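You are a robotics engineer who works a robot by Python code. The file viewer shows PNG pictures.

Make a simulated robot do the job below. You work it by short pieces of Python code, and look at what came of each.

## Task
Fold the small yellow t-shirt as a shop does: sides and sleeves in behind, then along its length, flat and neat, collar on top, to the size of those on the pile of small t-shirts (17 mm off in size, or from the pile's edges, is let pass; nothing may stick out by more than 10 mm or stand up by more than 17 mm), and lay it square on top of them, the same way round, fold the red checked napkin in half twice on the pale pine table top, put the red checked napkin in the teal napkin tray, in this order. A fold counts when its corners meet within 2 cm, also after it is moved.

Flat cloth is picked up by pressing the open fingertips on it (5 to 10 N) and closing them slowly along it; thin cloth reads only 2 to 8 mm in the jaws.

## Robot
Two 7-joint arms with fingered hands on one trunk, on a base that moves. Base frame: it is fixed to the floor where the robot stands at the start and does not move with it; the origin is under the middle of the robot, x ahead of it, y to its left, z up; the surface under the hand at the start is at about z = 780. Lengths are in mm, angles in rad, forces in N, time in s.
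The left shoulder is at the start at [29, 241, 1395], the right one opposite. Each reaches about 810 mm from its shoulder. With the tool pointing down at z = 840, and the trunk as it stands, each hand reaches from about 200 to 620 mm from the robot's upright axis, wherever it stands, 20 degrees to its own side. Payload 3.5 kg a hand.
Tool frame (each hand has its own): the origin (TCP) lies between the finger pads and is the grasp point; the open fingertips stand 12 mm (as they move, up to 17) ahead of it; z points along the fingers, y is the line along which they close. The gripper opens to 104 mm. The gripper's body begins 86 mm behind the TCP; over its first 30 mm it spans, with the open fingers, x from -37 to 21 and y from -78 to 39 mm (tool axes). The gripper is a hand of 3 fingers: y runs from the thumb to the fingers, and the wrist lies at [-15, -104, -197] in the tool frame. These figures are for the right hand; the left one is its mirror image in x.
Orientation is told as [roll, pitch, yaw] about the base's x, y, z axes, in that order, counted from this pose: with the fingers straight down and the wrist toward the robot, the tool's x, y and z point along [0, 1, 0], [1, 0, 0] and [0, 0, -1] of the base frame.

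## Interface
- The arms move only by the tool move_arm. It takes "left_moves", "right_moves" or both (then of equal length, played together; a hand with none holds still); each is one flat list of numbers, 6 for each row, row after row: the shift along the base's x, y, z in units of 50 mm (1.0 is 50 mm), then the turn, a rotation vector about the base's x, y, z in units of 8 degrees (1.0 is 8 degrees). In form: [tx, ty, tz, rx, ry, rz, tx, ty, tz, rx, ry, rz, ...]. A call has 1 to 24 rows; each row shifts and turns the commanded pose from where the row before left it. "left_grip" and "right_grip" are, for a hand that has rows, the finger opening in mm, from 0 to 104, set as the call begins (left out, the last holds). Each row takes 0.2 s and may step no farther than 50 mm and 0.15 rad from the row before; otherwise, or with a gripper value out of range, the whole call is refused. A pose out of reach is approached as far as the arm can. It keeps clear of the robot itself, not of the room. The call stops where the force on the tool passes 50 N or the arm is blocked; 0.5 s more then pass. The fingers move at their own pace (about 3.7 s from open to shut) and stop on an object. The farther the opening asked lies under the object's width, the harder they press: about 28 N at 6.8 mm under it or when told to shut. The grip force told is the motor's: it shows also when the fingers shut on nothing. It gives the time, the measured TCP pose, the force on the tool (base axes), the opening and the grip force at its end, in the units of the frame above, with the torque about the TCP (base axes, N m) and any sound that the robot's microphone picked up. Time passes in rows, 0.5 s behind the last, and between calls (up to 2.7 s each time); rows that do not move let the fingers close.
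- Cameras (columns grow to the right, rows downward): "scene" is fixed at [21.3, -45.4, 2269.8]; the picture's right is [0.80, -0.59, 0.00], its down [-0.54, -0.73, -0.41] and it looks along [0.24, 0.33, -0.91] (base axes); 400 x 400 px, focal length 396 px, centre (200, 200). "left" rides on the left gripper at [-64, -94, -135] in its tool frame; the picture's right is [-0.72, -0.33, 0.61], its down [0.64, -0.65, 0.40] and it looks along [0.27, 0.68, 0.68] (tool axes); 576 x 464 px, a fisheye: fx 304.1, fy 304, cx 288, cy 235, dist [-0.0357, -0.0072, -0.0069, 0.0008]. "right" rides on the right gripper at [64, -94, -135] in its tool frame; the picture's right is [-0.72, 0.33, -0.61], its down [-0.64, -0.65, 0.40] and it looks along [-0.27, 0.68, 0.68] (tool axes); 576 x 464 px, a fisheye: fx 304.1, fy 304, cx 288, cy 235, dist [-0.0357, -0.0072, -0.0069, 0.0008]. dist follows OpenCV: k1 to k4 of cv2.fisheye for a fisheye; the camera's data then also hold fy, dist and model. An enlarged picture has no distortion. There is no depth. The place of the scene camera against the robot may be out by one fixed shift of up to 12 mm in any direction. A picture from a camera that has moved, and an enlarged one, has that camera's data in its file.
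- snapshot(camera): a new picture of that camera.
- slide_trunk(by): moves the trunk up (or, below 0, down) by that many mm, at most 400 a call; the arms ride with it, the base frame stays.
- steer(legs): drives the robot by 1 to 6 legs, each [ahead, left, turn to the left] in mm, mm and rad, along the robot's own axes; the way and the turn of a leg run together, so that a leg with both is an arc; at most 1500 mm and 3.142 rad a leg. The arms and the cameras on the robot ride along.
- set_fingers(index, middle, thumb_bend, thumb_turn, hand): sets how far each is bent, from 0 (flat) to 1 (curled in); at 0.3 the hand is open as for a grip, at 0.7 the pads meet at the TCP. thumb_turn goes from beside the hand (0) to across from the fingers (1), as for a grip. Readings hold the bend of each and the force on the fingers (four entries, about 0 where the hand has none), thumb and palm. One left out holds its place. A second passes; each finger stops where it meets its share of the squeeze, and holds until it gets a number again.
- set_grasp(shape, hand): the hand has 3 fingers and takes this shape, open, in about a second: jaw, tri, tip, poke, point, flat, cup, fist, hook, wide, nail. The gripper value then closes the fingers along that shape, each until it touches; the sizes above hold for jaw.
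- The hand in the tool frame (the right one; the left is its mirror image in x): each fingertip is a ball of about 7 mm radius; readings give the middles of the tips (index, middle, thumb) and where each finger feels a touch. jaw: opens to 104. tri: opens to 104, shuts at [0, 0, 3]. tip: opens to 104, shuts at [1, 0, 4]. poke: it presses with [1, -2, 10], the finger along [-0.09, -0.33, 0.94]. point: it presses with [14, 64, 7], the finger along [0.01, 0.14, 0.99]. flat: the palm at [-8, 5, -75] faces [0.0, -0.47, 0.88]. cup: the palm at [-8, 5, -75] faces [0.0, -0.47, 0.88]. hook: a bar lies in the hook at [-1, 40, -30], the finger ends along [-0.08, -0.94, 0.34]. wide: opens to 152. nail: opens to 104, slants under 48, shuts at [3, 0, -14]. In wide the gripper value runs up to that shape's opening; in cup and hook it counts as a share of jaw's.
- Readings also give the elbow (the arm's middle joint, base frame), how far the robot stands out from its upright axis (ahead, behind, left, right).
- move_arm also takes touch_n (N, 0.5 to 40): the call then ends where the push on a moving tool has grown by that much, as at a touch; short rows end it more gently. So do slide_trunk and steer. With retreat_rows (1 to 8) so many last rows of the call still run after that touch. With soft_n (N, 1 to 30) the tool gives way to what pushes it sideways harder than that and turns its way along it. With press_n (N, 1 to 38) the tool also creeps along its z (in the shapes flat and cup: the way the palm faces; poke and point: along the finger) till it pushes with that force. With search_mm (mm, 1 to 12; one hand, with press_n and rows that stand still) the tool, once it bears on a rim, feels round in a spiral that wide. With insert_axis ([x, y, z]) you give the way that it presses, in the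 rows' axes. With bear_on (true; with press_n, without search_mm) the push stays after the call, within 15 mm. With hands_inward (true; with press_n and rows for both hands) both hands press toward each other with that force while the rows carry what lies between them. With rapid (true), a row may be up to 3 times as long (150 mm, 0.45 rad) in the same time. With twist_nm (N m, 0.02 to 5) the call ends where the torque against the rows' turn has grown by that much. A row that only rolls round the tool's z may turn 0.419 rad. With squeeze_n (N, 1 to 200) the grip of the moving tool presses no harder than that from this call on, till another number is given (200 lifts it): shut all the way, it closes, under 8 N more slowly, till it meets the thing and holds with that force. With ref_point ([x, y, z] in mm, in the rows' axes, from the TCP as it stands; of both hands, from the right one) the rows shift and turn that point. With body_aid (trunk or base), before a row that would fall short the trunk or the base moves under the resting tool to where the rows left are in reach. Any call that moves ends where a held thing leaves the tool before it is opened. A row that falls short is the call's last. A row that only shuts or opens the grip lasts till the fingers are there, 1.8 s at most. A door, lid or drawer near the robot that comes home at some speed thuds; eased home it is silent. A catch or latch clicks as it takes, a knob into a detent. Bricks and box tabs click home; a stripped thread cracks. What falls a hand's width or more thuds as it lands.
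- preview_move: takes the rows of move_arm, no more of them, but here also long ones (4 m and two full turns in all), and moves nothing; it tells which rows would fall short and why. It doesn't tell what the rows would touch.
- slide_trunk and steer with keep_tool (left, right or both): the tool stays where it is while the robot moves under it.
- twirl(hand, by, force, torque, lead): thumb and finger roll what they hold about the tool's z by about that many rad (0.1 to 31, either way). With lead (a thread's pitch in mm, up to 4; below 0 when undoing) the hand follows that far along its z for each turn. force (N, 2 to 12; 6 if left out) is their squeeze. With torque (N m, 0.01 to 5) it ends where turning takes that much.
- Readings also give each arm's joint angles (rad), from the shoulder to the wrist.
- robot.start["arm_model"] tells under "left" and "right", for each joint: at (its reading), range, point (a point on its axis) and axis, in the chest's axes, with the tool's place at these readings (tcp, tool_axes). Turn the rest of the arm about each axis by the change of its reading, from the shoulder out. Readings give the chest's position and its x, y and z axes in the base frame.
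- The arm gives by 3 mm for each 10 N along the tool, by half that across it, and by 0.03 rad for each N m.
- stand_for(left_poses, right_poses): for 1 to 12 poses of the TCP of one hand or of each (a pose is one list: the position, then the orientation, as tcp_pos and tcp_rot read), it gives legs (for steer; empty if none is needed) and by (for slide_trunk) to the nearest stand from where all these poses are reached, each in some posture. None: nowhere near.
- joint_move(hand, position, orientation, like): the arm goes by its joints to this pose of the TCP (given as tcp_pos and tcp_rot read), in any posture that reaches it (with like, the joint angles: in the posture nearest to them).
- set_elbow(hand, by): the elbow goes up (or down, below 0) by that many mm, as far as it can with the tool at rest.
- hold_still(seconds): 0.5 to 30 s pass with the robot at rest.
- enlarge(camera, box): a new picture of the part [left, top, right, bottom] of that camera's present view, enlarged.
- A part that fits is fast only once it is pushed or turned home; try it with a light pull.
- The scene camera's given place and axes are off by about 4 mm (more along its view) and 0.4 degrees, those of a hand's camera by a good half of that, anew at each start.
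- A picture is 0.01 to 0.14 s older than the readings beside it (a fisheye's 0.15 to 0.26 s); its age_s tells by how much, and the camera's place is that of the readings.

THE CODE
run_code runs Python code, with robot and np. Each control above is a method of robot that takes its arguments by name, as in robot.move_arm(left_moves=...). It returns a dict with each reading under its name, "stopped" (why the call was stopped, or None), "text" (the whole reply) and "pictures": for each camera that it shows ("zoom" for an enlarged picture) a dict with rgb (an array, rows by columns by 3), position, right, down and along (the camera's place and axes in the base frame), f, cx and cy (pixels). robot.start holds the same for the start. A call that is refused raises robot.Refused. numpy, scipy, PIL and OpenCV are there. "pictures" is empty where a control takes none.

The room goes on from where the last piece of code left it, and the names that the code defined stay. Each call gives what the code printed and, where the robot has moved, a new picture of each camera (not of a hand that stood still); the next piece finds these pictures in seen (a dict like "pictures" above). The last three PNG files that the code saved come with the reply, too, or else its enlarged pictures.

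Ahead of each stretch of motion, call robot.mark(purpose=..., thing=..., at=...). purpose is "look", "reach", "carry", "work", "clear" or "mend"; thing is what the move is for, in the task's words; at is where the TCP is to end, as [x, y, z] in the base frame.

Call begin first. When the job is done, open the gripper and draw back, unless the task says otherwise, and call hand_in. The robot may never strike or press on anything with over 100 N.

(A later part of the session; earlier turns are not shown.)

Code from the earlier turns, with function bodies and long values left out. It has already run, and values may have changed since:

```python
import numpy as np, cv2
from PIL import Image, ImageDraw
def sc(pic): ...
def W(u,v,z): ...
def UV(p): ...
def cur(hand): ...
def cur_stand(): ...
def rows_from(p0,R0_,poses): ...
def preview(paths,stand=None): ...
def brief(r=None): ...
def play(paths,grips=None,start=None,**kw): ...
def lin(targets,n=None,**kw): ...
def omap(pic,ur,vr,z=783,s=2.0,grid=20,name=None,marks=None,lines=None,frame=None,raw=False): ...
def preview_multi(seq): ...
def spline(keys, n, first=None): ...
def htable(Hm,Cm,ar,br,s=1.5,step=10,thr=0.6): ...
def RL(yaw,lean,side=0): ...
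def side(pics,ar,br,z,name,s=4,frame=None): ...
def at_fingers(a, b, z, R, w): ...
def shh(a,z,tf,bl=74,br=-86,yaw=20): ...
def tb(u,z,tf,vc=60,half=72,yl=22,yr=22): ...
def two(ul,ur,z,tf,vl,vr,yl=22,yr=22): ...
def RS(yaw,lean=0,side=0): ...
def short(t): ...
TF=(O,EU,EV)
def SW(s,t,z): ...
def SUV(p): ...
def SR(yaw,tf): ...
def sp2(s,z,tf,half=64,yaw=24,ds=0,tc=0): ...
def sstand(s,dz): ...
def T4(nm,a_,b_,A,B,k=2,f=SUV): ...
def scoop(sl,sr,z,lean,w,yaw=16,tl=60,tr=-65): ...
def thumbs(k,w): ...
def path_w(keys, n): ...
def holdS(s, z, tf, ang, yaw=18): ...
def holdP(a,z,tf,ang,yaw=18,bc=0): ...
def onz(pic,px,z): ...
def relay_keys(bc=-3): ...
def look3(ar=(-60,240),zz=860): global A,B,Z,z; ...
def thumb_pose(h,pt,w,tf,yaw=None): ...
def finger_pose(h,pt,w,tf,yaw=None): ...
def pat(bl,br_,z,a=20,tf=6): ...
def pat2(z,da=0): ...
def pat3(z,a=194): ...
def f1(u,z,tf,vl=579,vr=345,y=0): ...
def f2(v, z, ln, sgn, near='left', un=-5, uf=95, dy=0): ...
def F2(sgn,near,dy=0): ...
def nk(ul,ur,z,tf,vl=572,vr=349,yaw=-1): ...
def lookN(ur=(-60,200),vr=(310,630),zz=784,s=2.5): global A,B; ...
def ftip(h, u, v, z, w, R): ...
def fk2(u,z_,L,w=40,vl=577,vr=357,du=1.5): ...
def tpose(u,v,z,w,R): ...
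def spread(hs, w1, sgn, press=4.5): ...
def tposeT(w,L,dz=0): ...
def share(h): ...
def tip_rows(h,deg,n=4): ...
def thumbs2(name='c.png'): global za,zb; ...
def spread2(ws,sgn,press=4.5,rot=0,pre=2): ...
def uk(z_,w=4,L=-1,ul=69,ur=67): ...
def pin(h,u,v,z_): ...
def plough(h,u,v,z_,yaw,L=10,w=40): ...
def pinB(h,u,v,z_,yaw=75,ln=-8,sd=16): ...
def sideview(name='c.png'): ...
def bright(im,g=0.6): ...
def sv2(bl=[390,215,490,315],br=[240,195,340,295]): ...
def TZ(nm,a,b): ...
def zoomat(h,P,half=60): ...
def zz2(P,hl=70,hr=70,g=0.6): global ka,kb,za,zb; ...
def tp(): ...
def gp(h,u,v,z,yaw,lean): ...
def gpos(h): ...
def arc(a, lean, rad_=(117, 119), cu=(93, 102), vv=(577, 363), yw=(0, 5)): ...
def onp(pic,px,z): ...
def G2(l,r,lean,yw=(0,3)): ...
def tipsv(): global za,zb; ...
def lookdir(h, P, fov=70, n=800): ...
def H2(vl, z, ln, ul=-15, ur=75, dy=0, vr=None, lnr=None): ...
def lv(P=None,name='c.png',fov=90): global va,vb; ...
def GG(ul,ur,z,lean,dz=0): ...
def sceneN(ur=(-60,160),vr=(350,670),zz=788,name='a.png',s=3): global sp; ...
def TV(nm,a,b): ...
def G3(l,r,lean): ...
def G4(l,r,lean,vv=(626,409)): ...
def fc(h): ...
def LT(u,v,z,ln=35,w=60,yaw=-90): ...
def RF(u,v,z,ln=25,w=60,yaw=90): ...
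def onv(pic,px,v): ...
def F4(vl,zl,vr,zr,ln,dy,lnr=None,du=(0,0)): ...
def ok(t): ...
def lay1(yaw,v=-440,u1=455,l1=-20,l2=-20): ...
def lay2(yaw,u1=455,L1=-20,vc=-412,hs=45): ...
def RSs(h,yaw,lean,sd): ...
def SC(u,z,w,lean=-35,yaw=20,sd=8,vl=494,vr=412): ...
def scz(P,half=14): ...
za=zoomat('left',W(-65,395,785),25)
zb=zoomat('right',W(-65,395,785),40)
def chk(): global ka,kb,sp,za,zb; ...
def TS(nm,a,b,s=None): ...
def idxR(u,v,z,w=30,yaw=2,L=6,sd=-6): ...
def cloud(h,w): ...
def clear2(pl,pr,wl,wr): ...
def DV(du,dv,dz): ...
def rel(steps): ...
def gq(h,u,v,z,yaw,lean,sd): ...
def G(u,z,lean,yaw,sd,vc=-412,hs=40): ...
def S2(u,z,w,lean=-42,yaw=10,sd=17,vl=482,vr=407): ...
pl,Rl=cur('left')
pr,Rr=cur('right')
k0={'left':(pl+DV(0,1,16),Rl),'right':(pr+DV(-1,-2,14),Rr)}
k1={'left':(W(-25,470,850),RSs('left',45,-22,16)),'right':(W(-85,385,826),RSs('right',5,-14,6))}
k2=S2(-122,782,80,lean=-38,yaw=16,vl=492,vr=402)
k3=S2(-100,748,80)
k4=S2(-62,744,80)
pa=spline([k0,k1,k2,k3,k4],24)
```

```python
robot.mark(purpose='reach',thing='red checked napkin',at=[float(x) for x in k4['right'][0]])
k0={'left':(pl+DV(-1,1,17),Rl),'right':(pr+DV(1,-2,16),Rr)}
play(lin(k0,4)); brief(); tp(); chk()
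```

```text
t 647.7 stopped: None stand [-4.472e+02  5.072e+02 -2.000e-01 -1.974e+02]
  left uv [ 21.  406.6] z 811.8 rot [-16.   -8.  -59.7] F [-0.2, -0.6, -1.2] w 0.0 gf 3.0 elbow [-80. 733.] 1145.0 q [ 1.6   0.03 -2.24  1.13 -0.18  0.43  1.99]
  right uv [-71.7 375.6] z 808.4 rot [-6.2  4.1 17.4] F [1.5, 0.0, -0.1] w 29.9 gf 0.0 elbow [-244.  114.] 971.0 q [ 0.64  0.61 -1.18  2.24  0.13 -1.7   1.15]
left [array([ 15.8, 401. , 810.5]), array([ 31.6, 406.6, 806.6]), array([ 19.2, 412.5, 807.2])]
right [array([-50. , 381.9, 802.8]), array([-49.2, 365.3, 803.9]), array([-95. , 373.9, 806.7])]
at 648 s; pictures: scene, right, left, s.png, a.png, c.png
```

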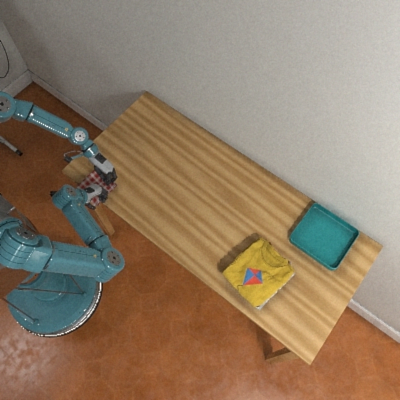

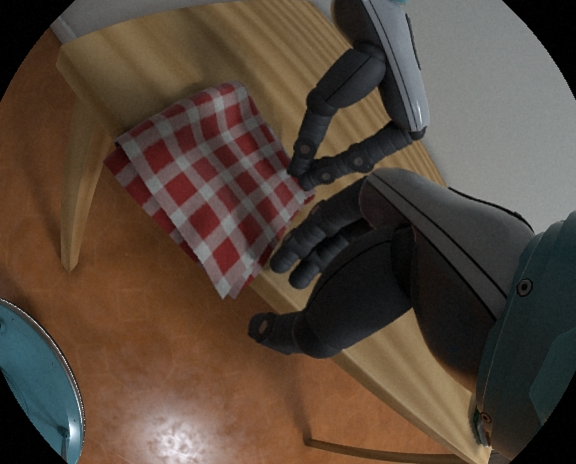

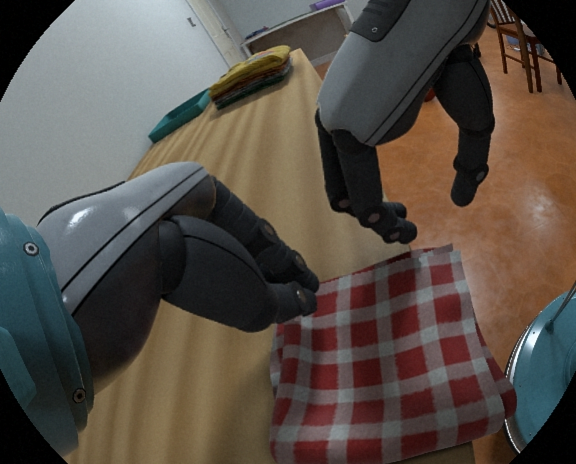

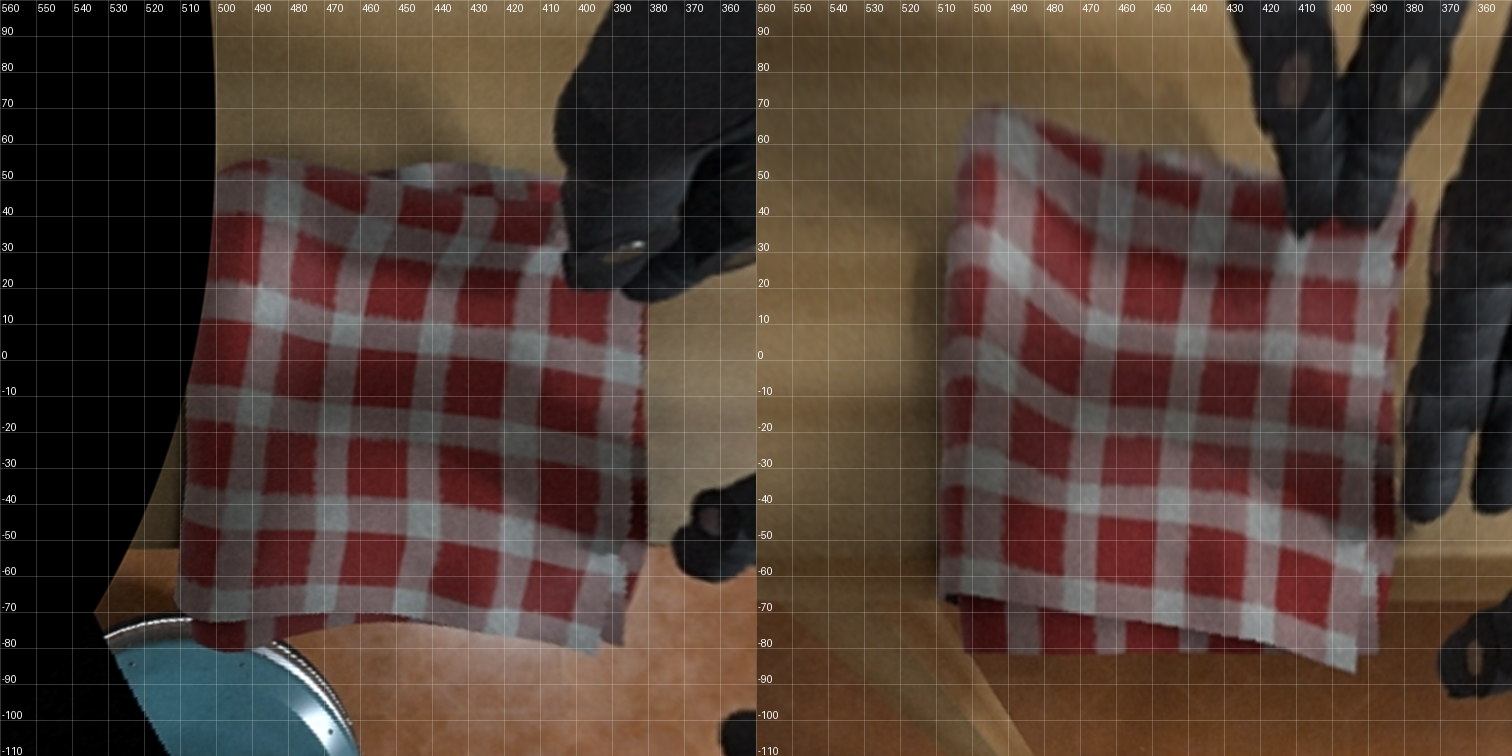

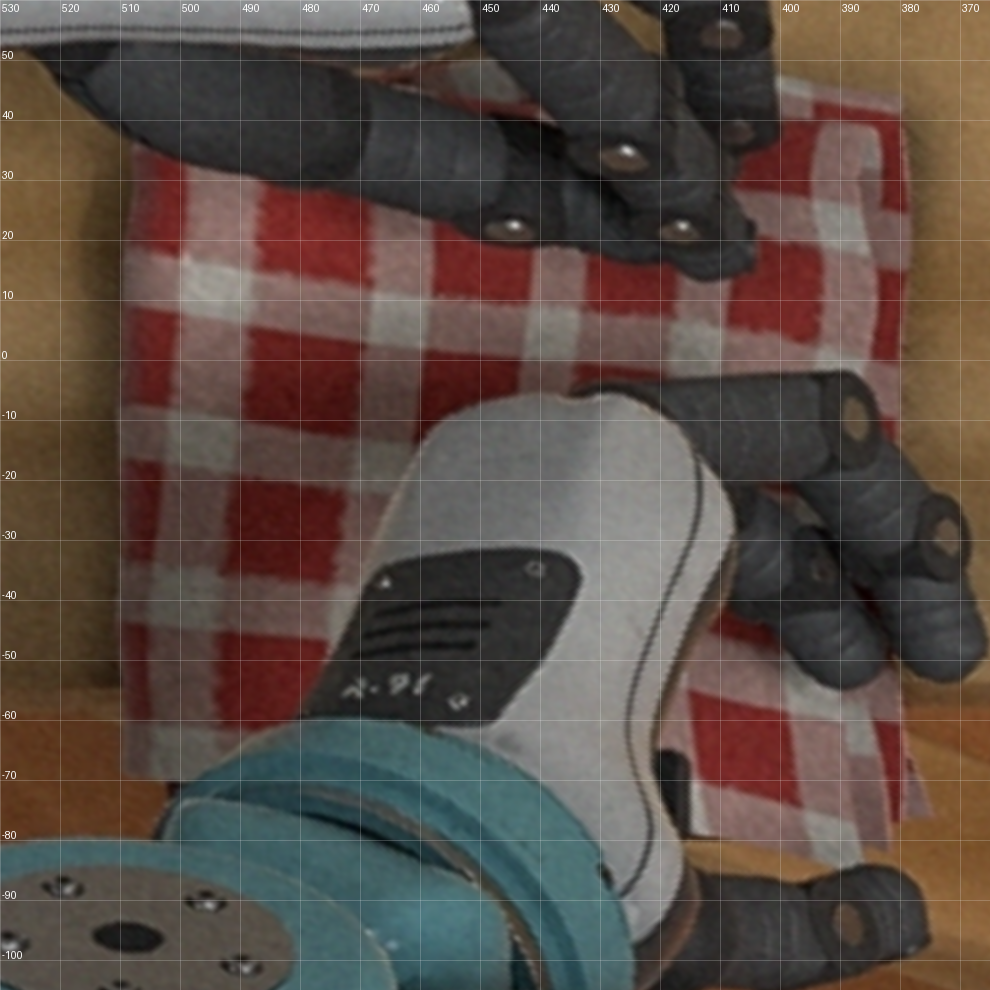

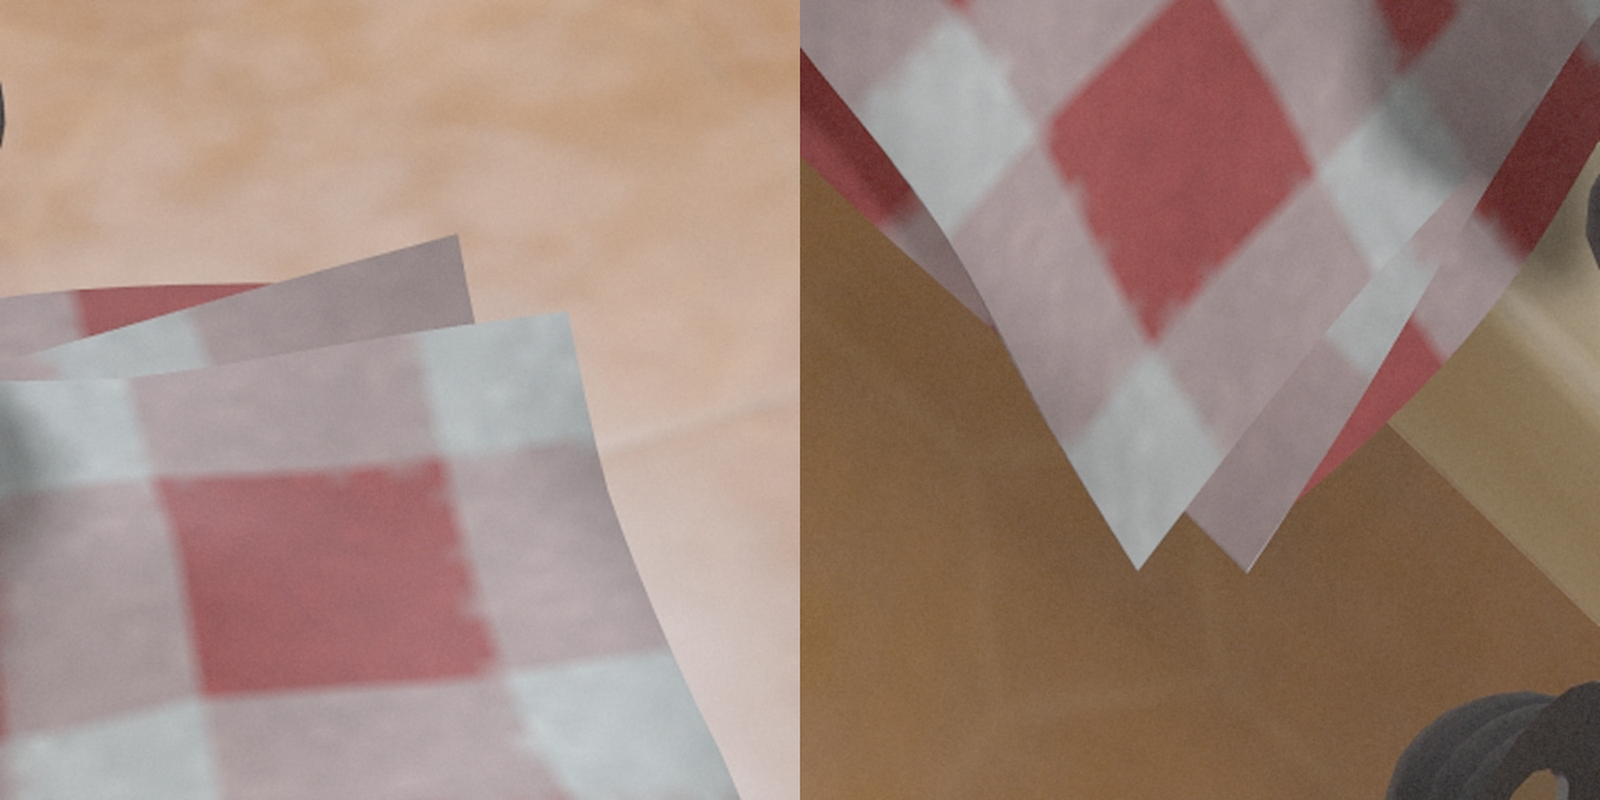

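```python
k3=S2(-98,747,80)
pa=spline([k1,k2,k3],18)
print(ok(preview(pa)), [round(clear2(l,r_,min(80,5.6*(i+1)),min(80,30+5.6*(i+1)))) for i,(l,r_) in enumerate(zip(pa['left'],pa['right']))])
play(pa,grips={'left':80,'right':80}); brief(); tp()
lv(W(-65,445,780),fov=70)
lookN(ur=(-110,100),vr=(350,560),s=3.6)
```

```text
OK [28, 28, 29, 31, 33, 36, 37, 37, 35, 31, 27, 24, 21, 19, 18, 19, 19, 19]
t 651.8 stopped: None stand [-4.472e+02  5.072e+02 -2.000e-01 -1.971e+02]
  left uv [-65.  476.7] z 780.6 rot [-17.2 -42.2   5. ] F [-1.9, -0.6, -3.1] w 77.8 gf 0.1 elbow [-198.  831.] 967.0 q [ 0.84  0.37 -2.01  1.8  -0.94 -1.37  2.13]
  right uv [-65.  412.5] z 780.7 rot [ 17.5 -42.1  24.9] F [-1.4, -1.6, -0.1] w 80.6 gf 0.1 elbow [-354.   73.] 963.0 q [ 0.2   0.78 -1.21  1.95 -1.35 -0.76  2.11]
left [array([-30. , 463. , 810.9]), array([-24.3, 479.5, 806.8]), array([-99.1, 481.9, 746.8])]
right [array([-30.4, 425.8, 811.7]), array([-24.2, 410.4, 807.3]), array([-98.9, 406.7, 746.4])]
at 652 s; pictures: scene, right, left, c.png, s.png
```

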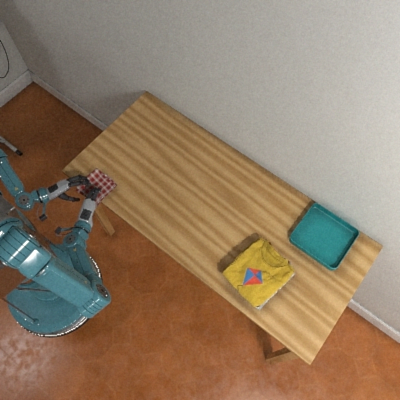

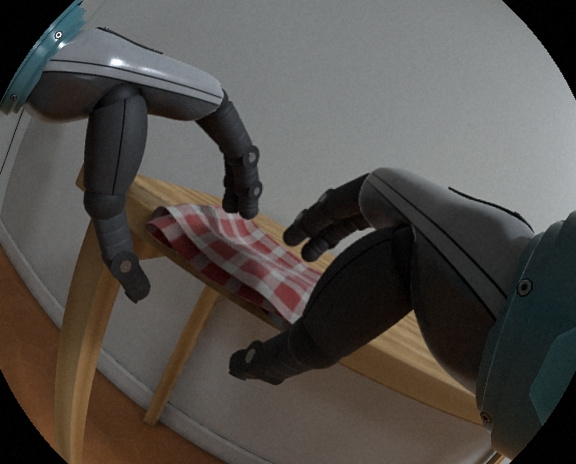

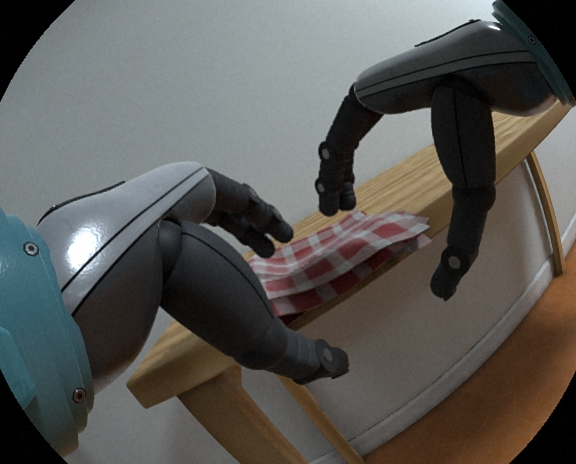

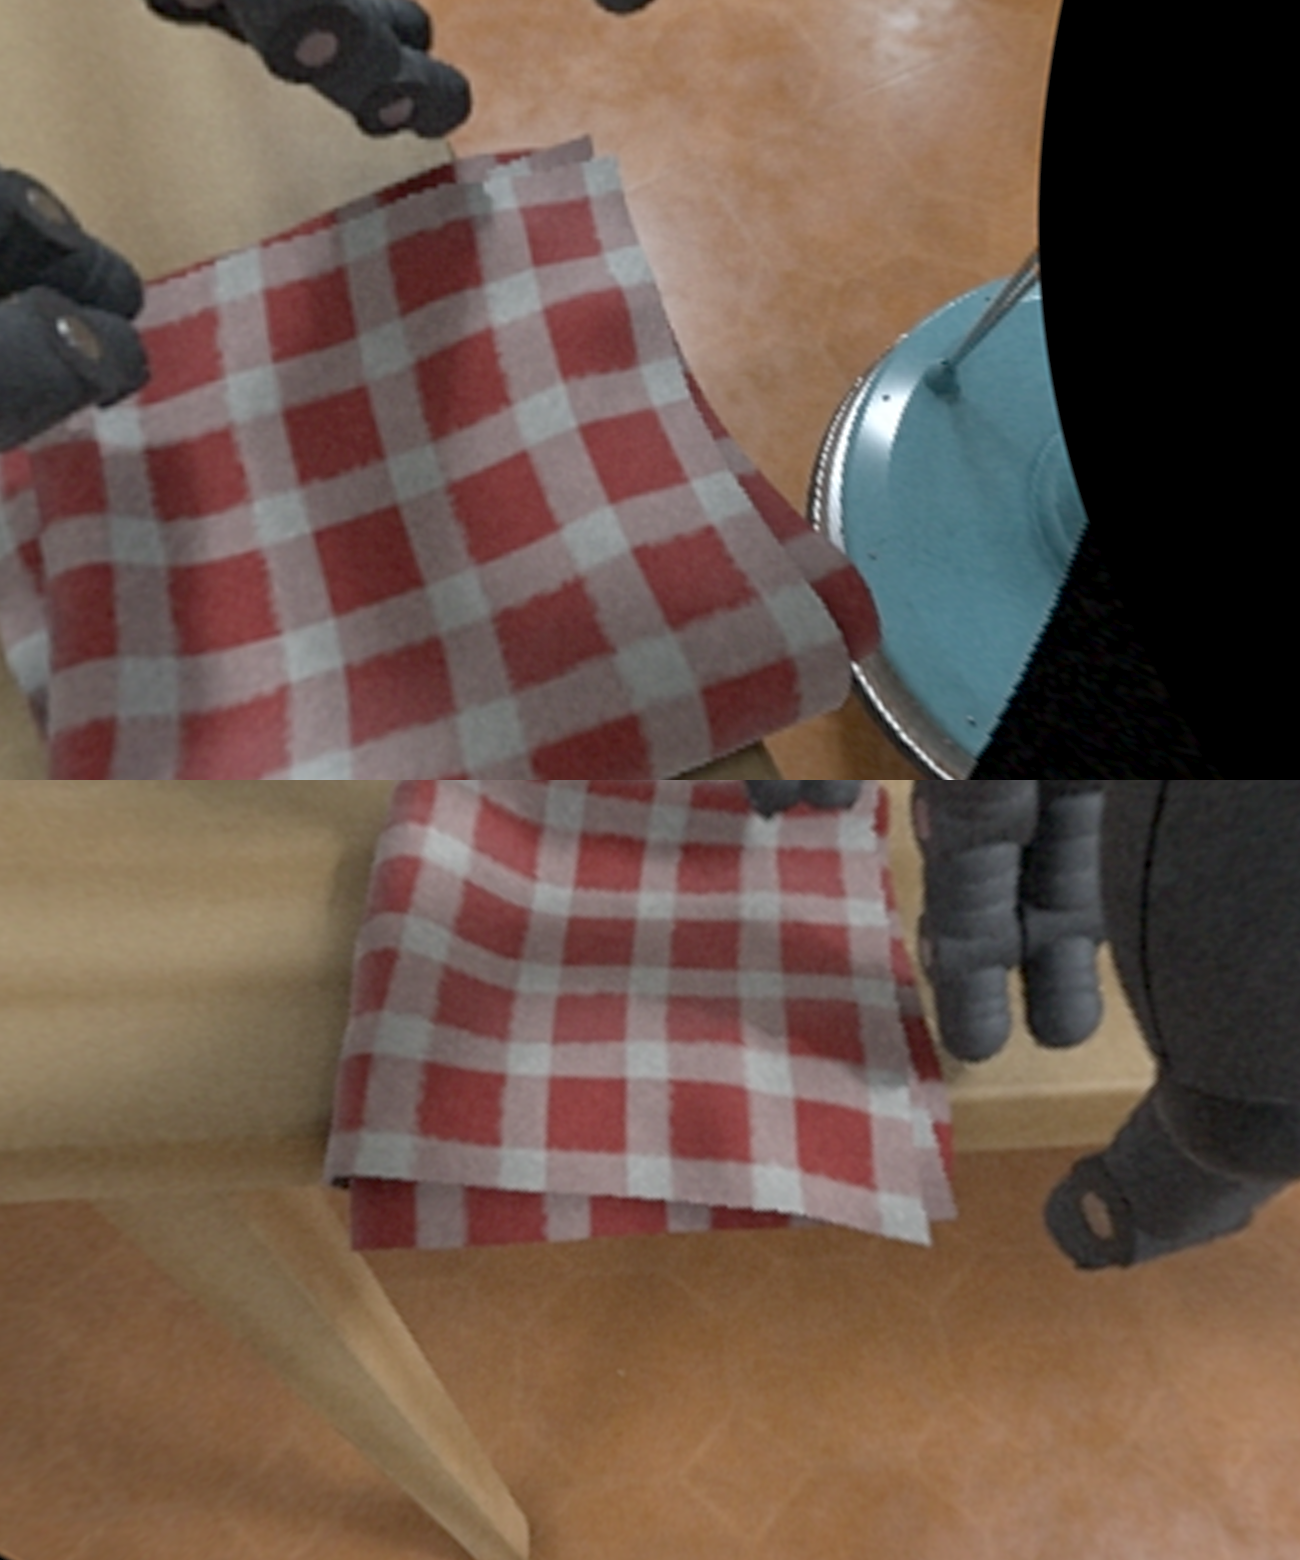

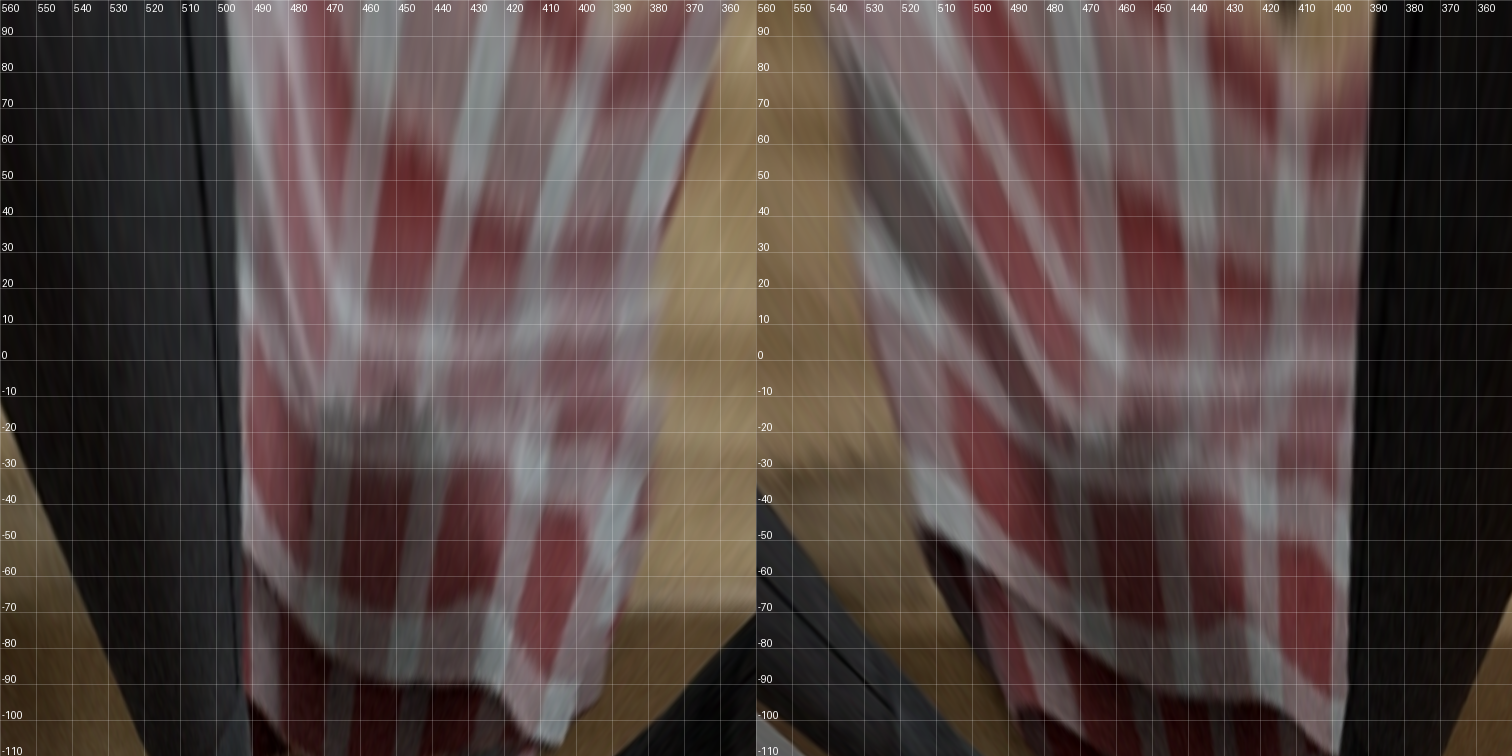

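```python
zz2(W(-72,445,775),105,105,0.5)
za0,zb0=za,zb
i1=zoomat('left',W(-75,395,775),40); i2=zoomat('right',W(-72,492,780),40)
Image.fromarray(bright(np.hstack([i1['rgb'],i2['rgb']]),0.5)).resize((1600,800),Image.LANCZOS).save('a.png')
```

```text
at 652 s; pictures: c.png, a.png
```

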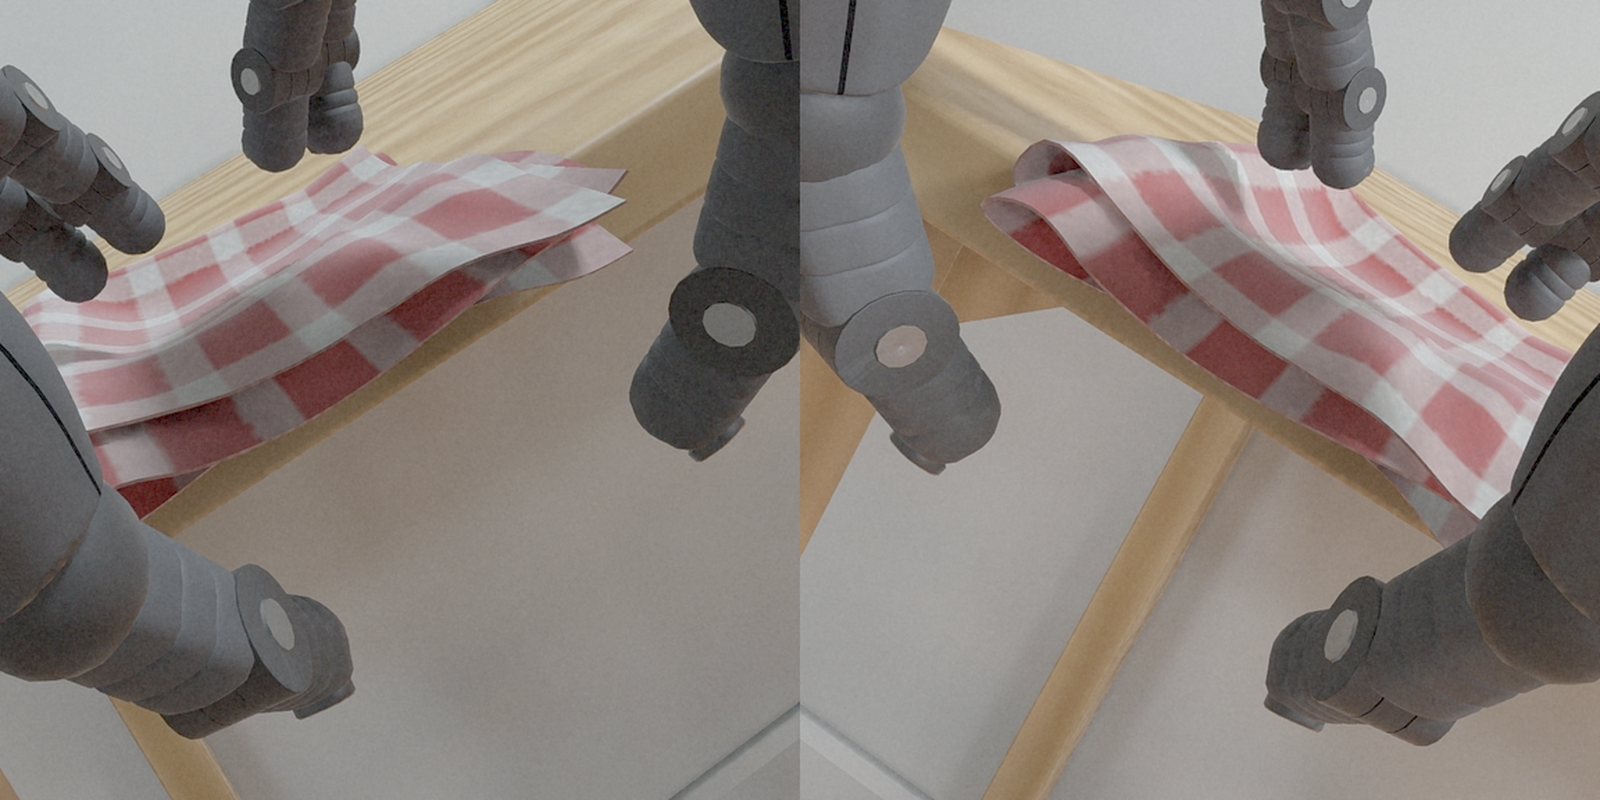

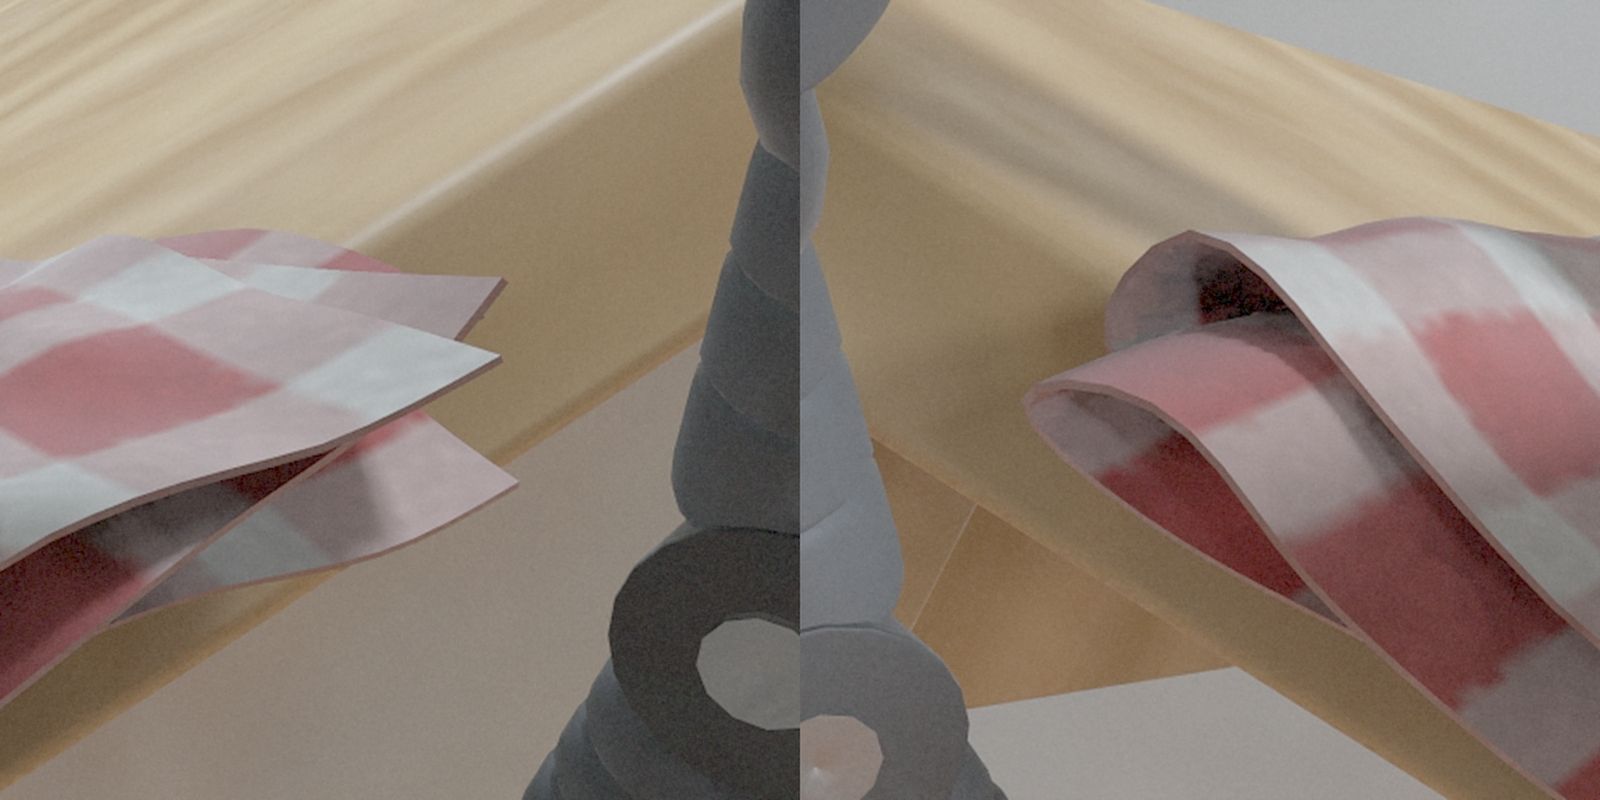

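```python
pa=spline([S2(-75,745,80),S2(-65,748,80)],4)
play(pa)
ws=np.linspace(80,30,10)[1:]; zs=np.linspace(748,787,10)[1:]
ks=[S2(-63.5,z_,w_) for z_,w_ in zip(zs,ws)]
pa={h:[k[h] for k in ks] for h in ('left','right')}
play(pa,grips={'left':30,'right':30},touch_n=None) if False else play(pa,grips={'left':30,'right':30})
brief(); tp()
A=robot.snapshot(camera='left')['pictures']['left']; B=robot.snapshot(camera='right')['pictures']['right']
i1=zoomat('left',W(-62,407,792),65); i2=zoomat('right',W(-62,482,792),65)
Image.fromarray(bright(np.hstack([i1['rgb'],i2['rgb']]),0.5)).resize((1600,800),Image.LANCZOS).save('a.png')
```

```text
t 655.2 stopped: None stand [-4.472e+02  5.072e+02 -2.000e-01 -1.976e+02]
  left uv [-49.4 480.7] z 804.3 rot [-17.2 -42.1   5.4] F [-1.6, -0.4, -4.5] w 30.4 gf 0.0 elbow [-189.  841.] 979.0 q [ 0.89  0.4  -1.97  1.88 -0.88 -1.36  2.08]
  right uv [-48.7 408.5] z 804.5 rot [ 16.8 -42.3  25.4] F [-1.9, -1.5, 0.1] w 27.4 gf 0.1 elbow [-347.   66.] 969.0 q [ 0.23  0.8  -1.17  2.02 -1.23 -0.74  2.01]
left [array([-33.2, 470.9, 817.6]), array([-28. , 486.8, 814.6]), array([-64. , 482.2, 786.6])]
right [array([-32. , 418.7, 816.5]), array([-25.2, 402.7, 813.7]), array([-64. , 406.1, 787.1])]
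at 655 s; pictures: scene, right, left, a.png
```

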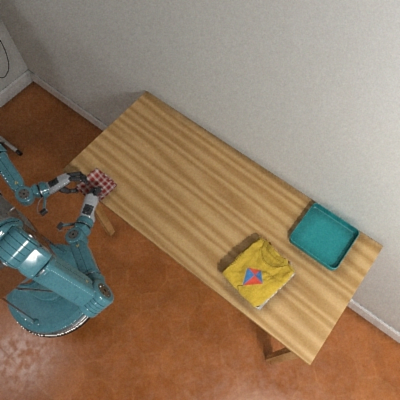

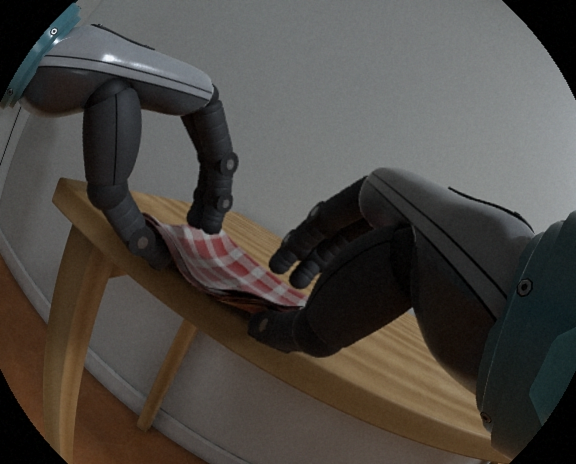

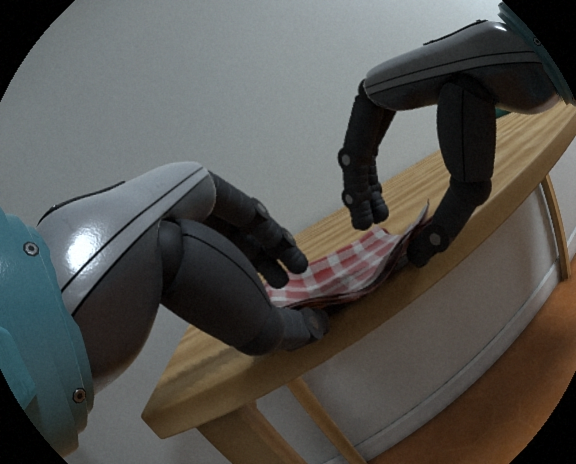

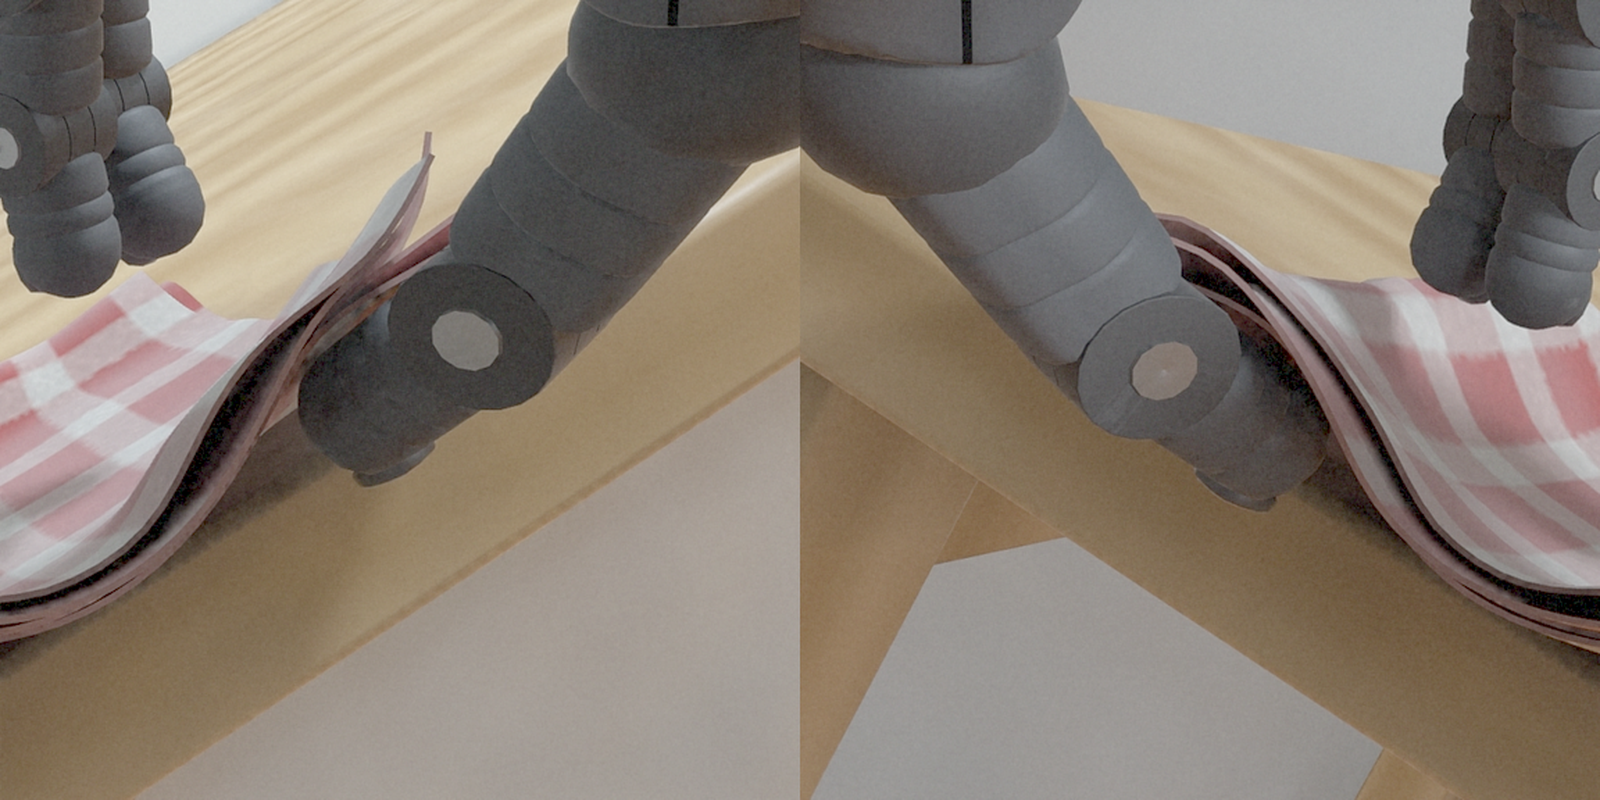

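```python
sp=scz(W(-30,440,785),34); omap(sc(sp),(-105,60),(365,530),z=796,s=6,grid=10,frame=TF,name='b.png')
zz2(W(-66,445,792),95,95,0.5)
```

```text
at 655 s; pictures: b.png, c.png
```

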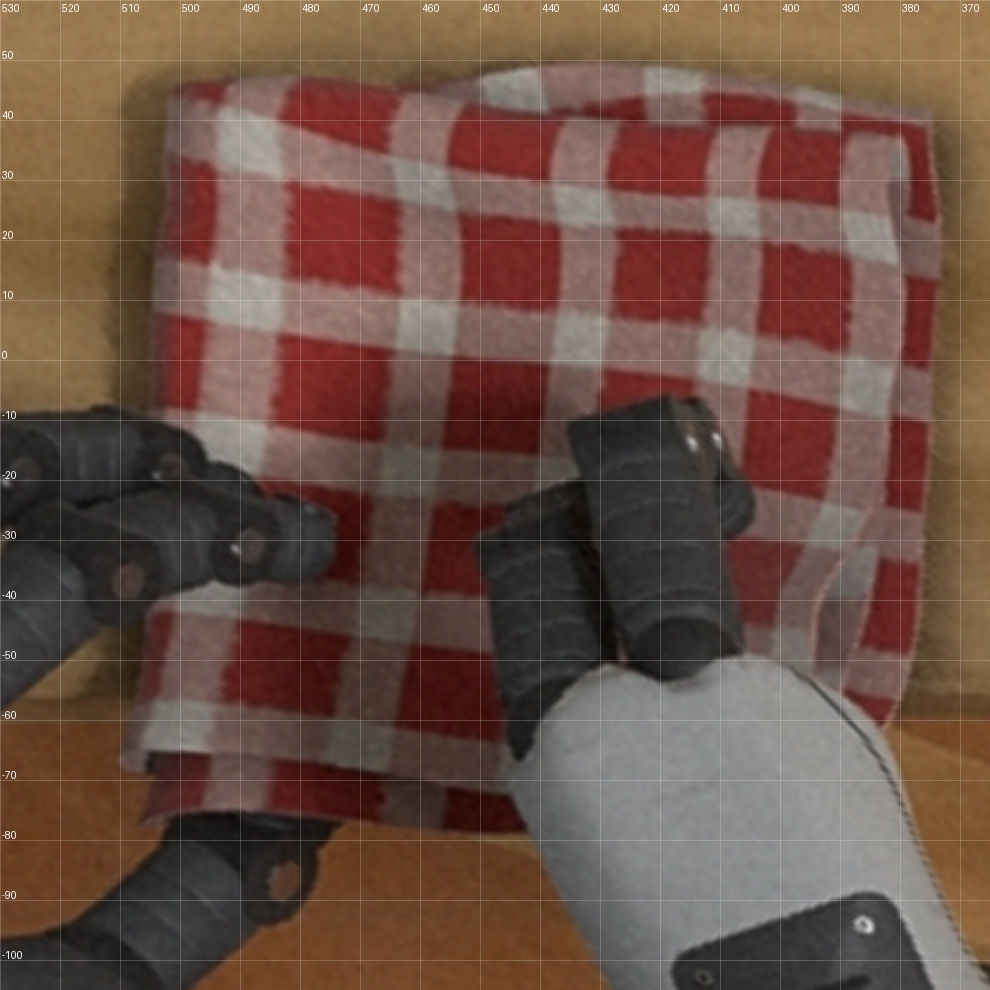

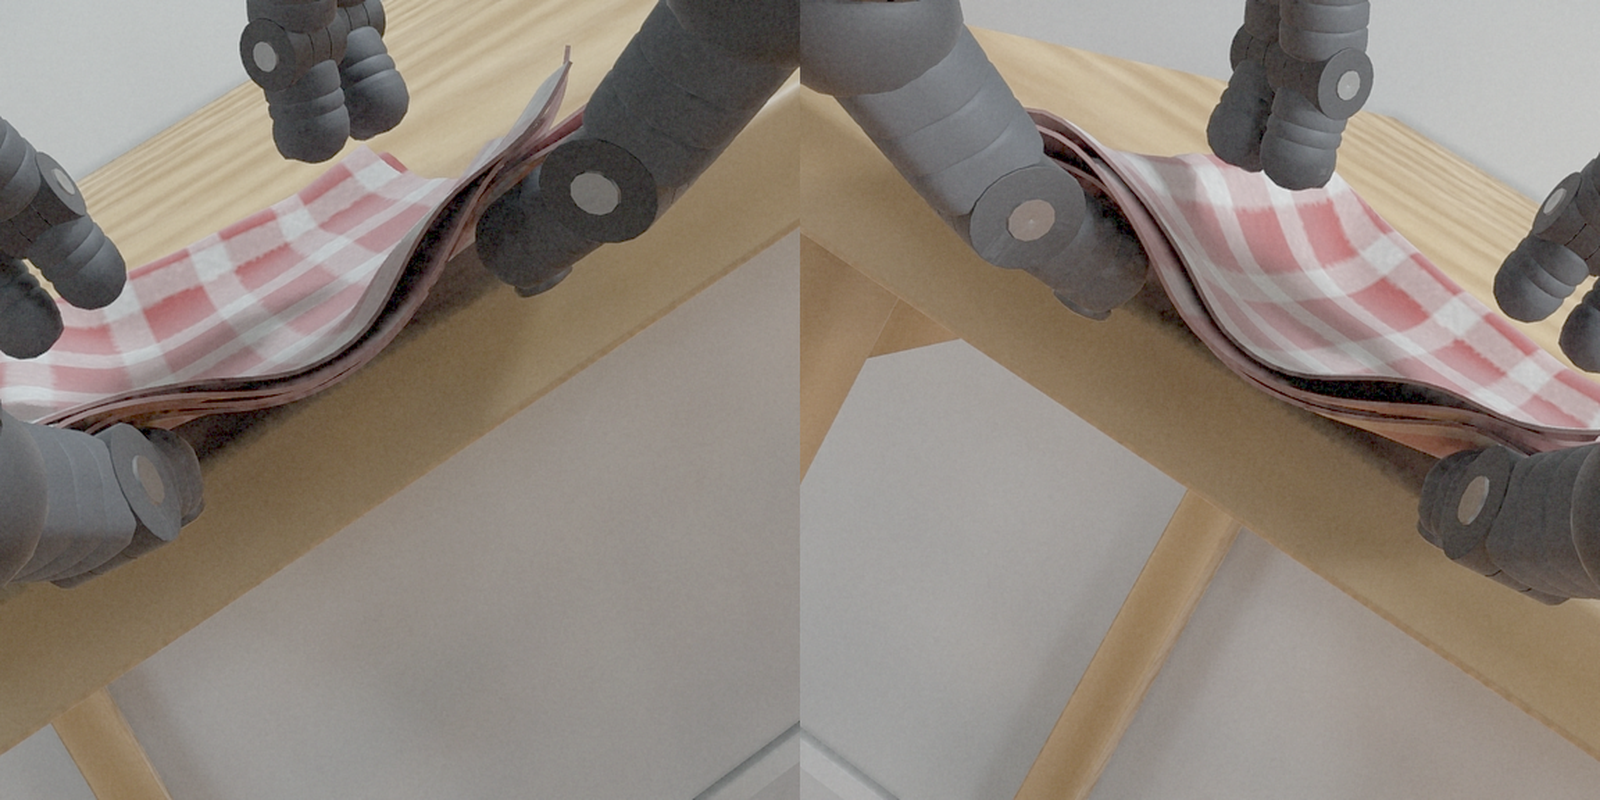

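```python
pa=spline([S2(-61,791,30),S2(-53,792,30)],4)
play(pa); brief(); tp()
A=robot.snapshot(camera='left')['pictures']['left']; B=robot.snapshot(camera='right')['pictures']['right']
sp=scz(W(-30,440,785),34); omap(sc(sp),(-105,60),(365,530),z=800,s=6,grid=10,frame=TF,name='b.png')
zz2(W(-60,445,796),95,95,0.5)
```

```text
t 656.5 stopped: None stand [-4.472e+02  5.072e+02 -2.000e-01 -1.974e+02]
  left uv [-38.3 480. ] z 809.5 rot [-17.2 -42.1   4.9] F [-2.0, -0.6, -4.8] w 30.4 gf 0.1 elbow [-181.  841.] 986.0 q [ 0.93  0.41 -1.98  1.88 -0.86 -1.34  2.09]
  right uv [-38.6 408.8] z 808.7 rot [ 16.8 -42.3  25.4] F [-2.3, -2.1, 0.4] w 27.4 gf 0.1 elbow [-338.   66.] 971.0 q [ 0.27  0.81 -1.19  2.02 -1.19 -0.74  2.  ]
left [array([-22.1, 470.1, 822.8]), array([-16.8, 485.9, 819.8]), array([-52.8, 481.7, 791.8])]
right [array([-21.9, 419. , 820.7]), array([-15.2, 403. , 817.9]), array([-54. , 406.4, 791.3])]
at 657 s; pictures: scene, right, left, b.png, c.png
```

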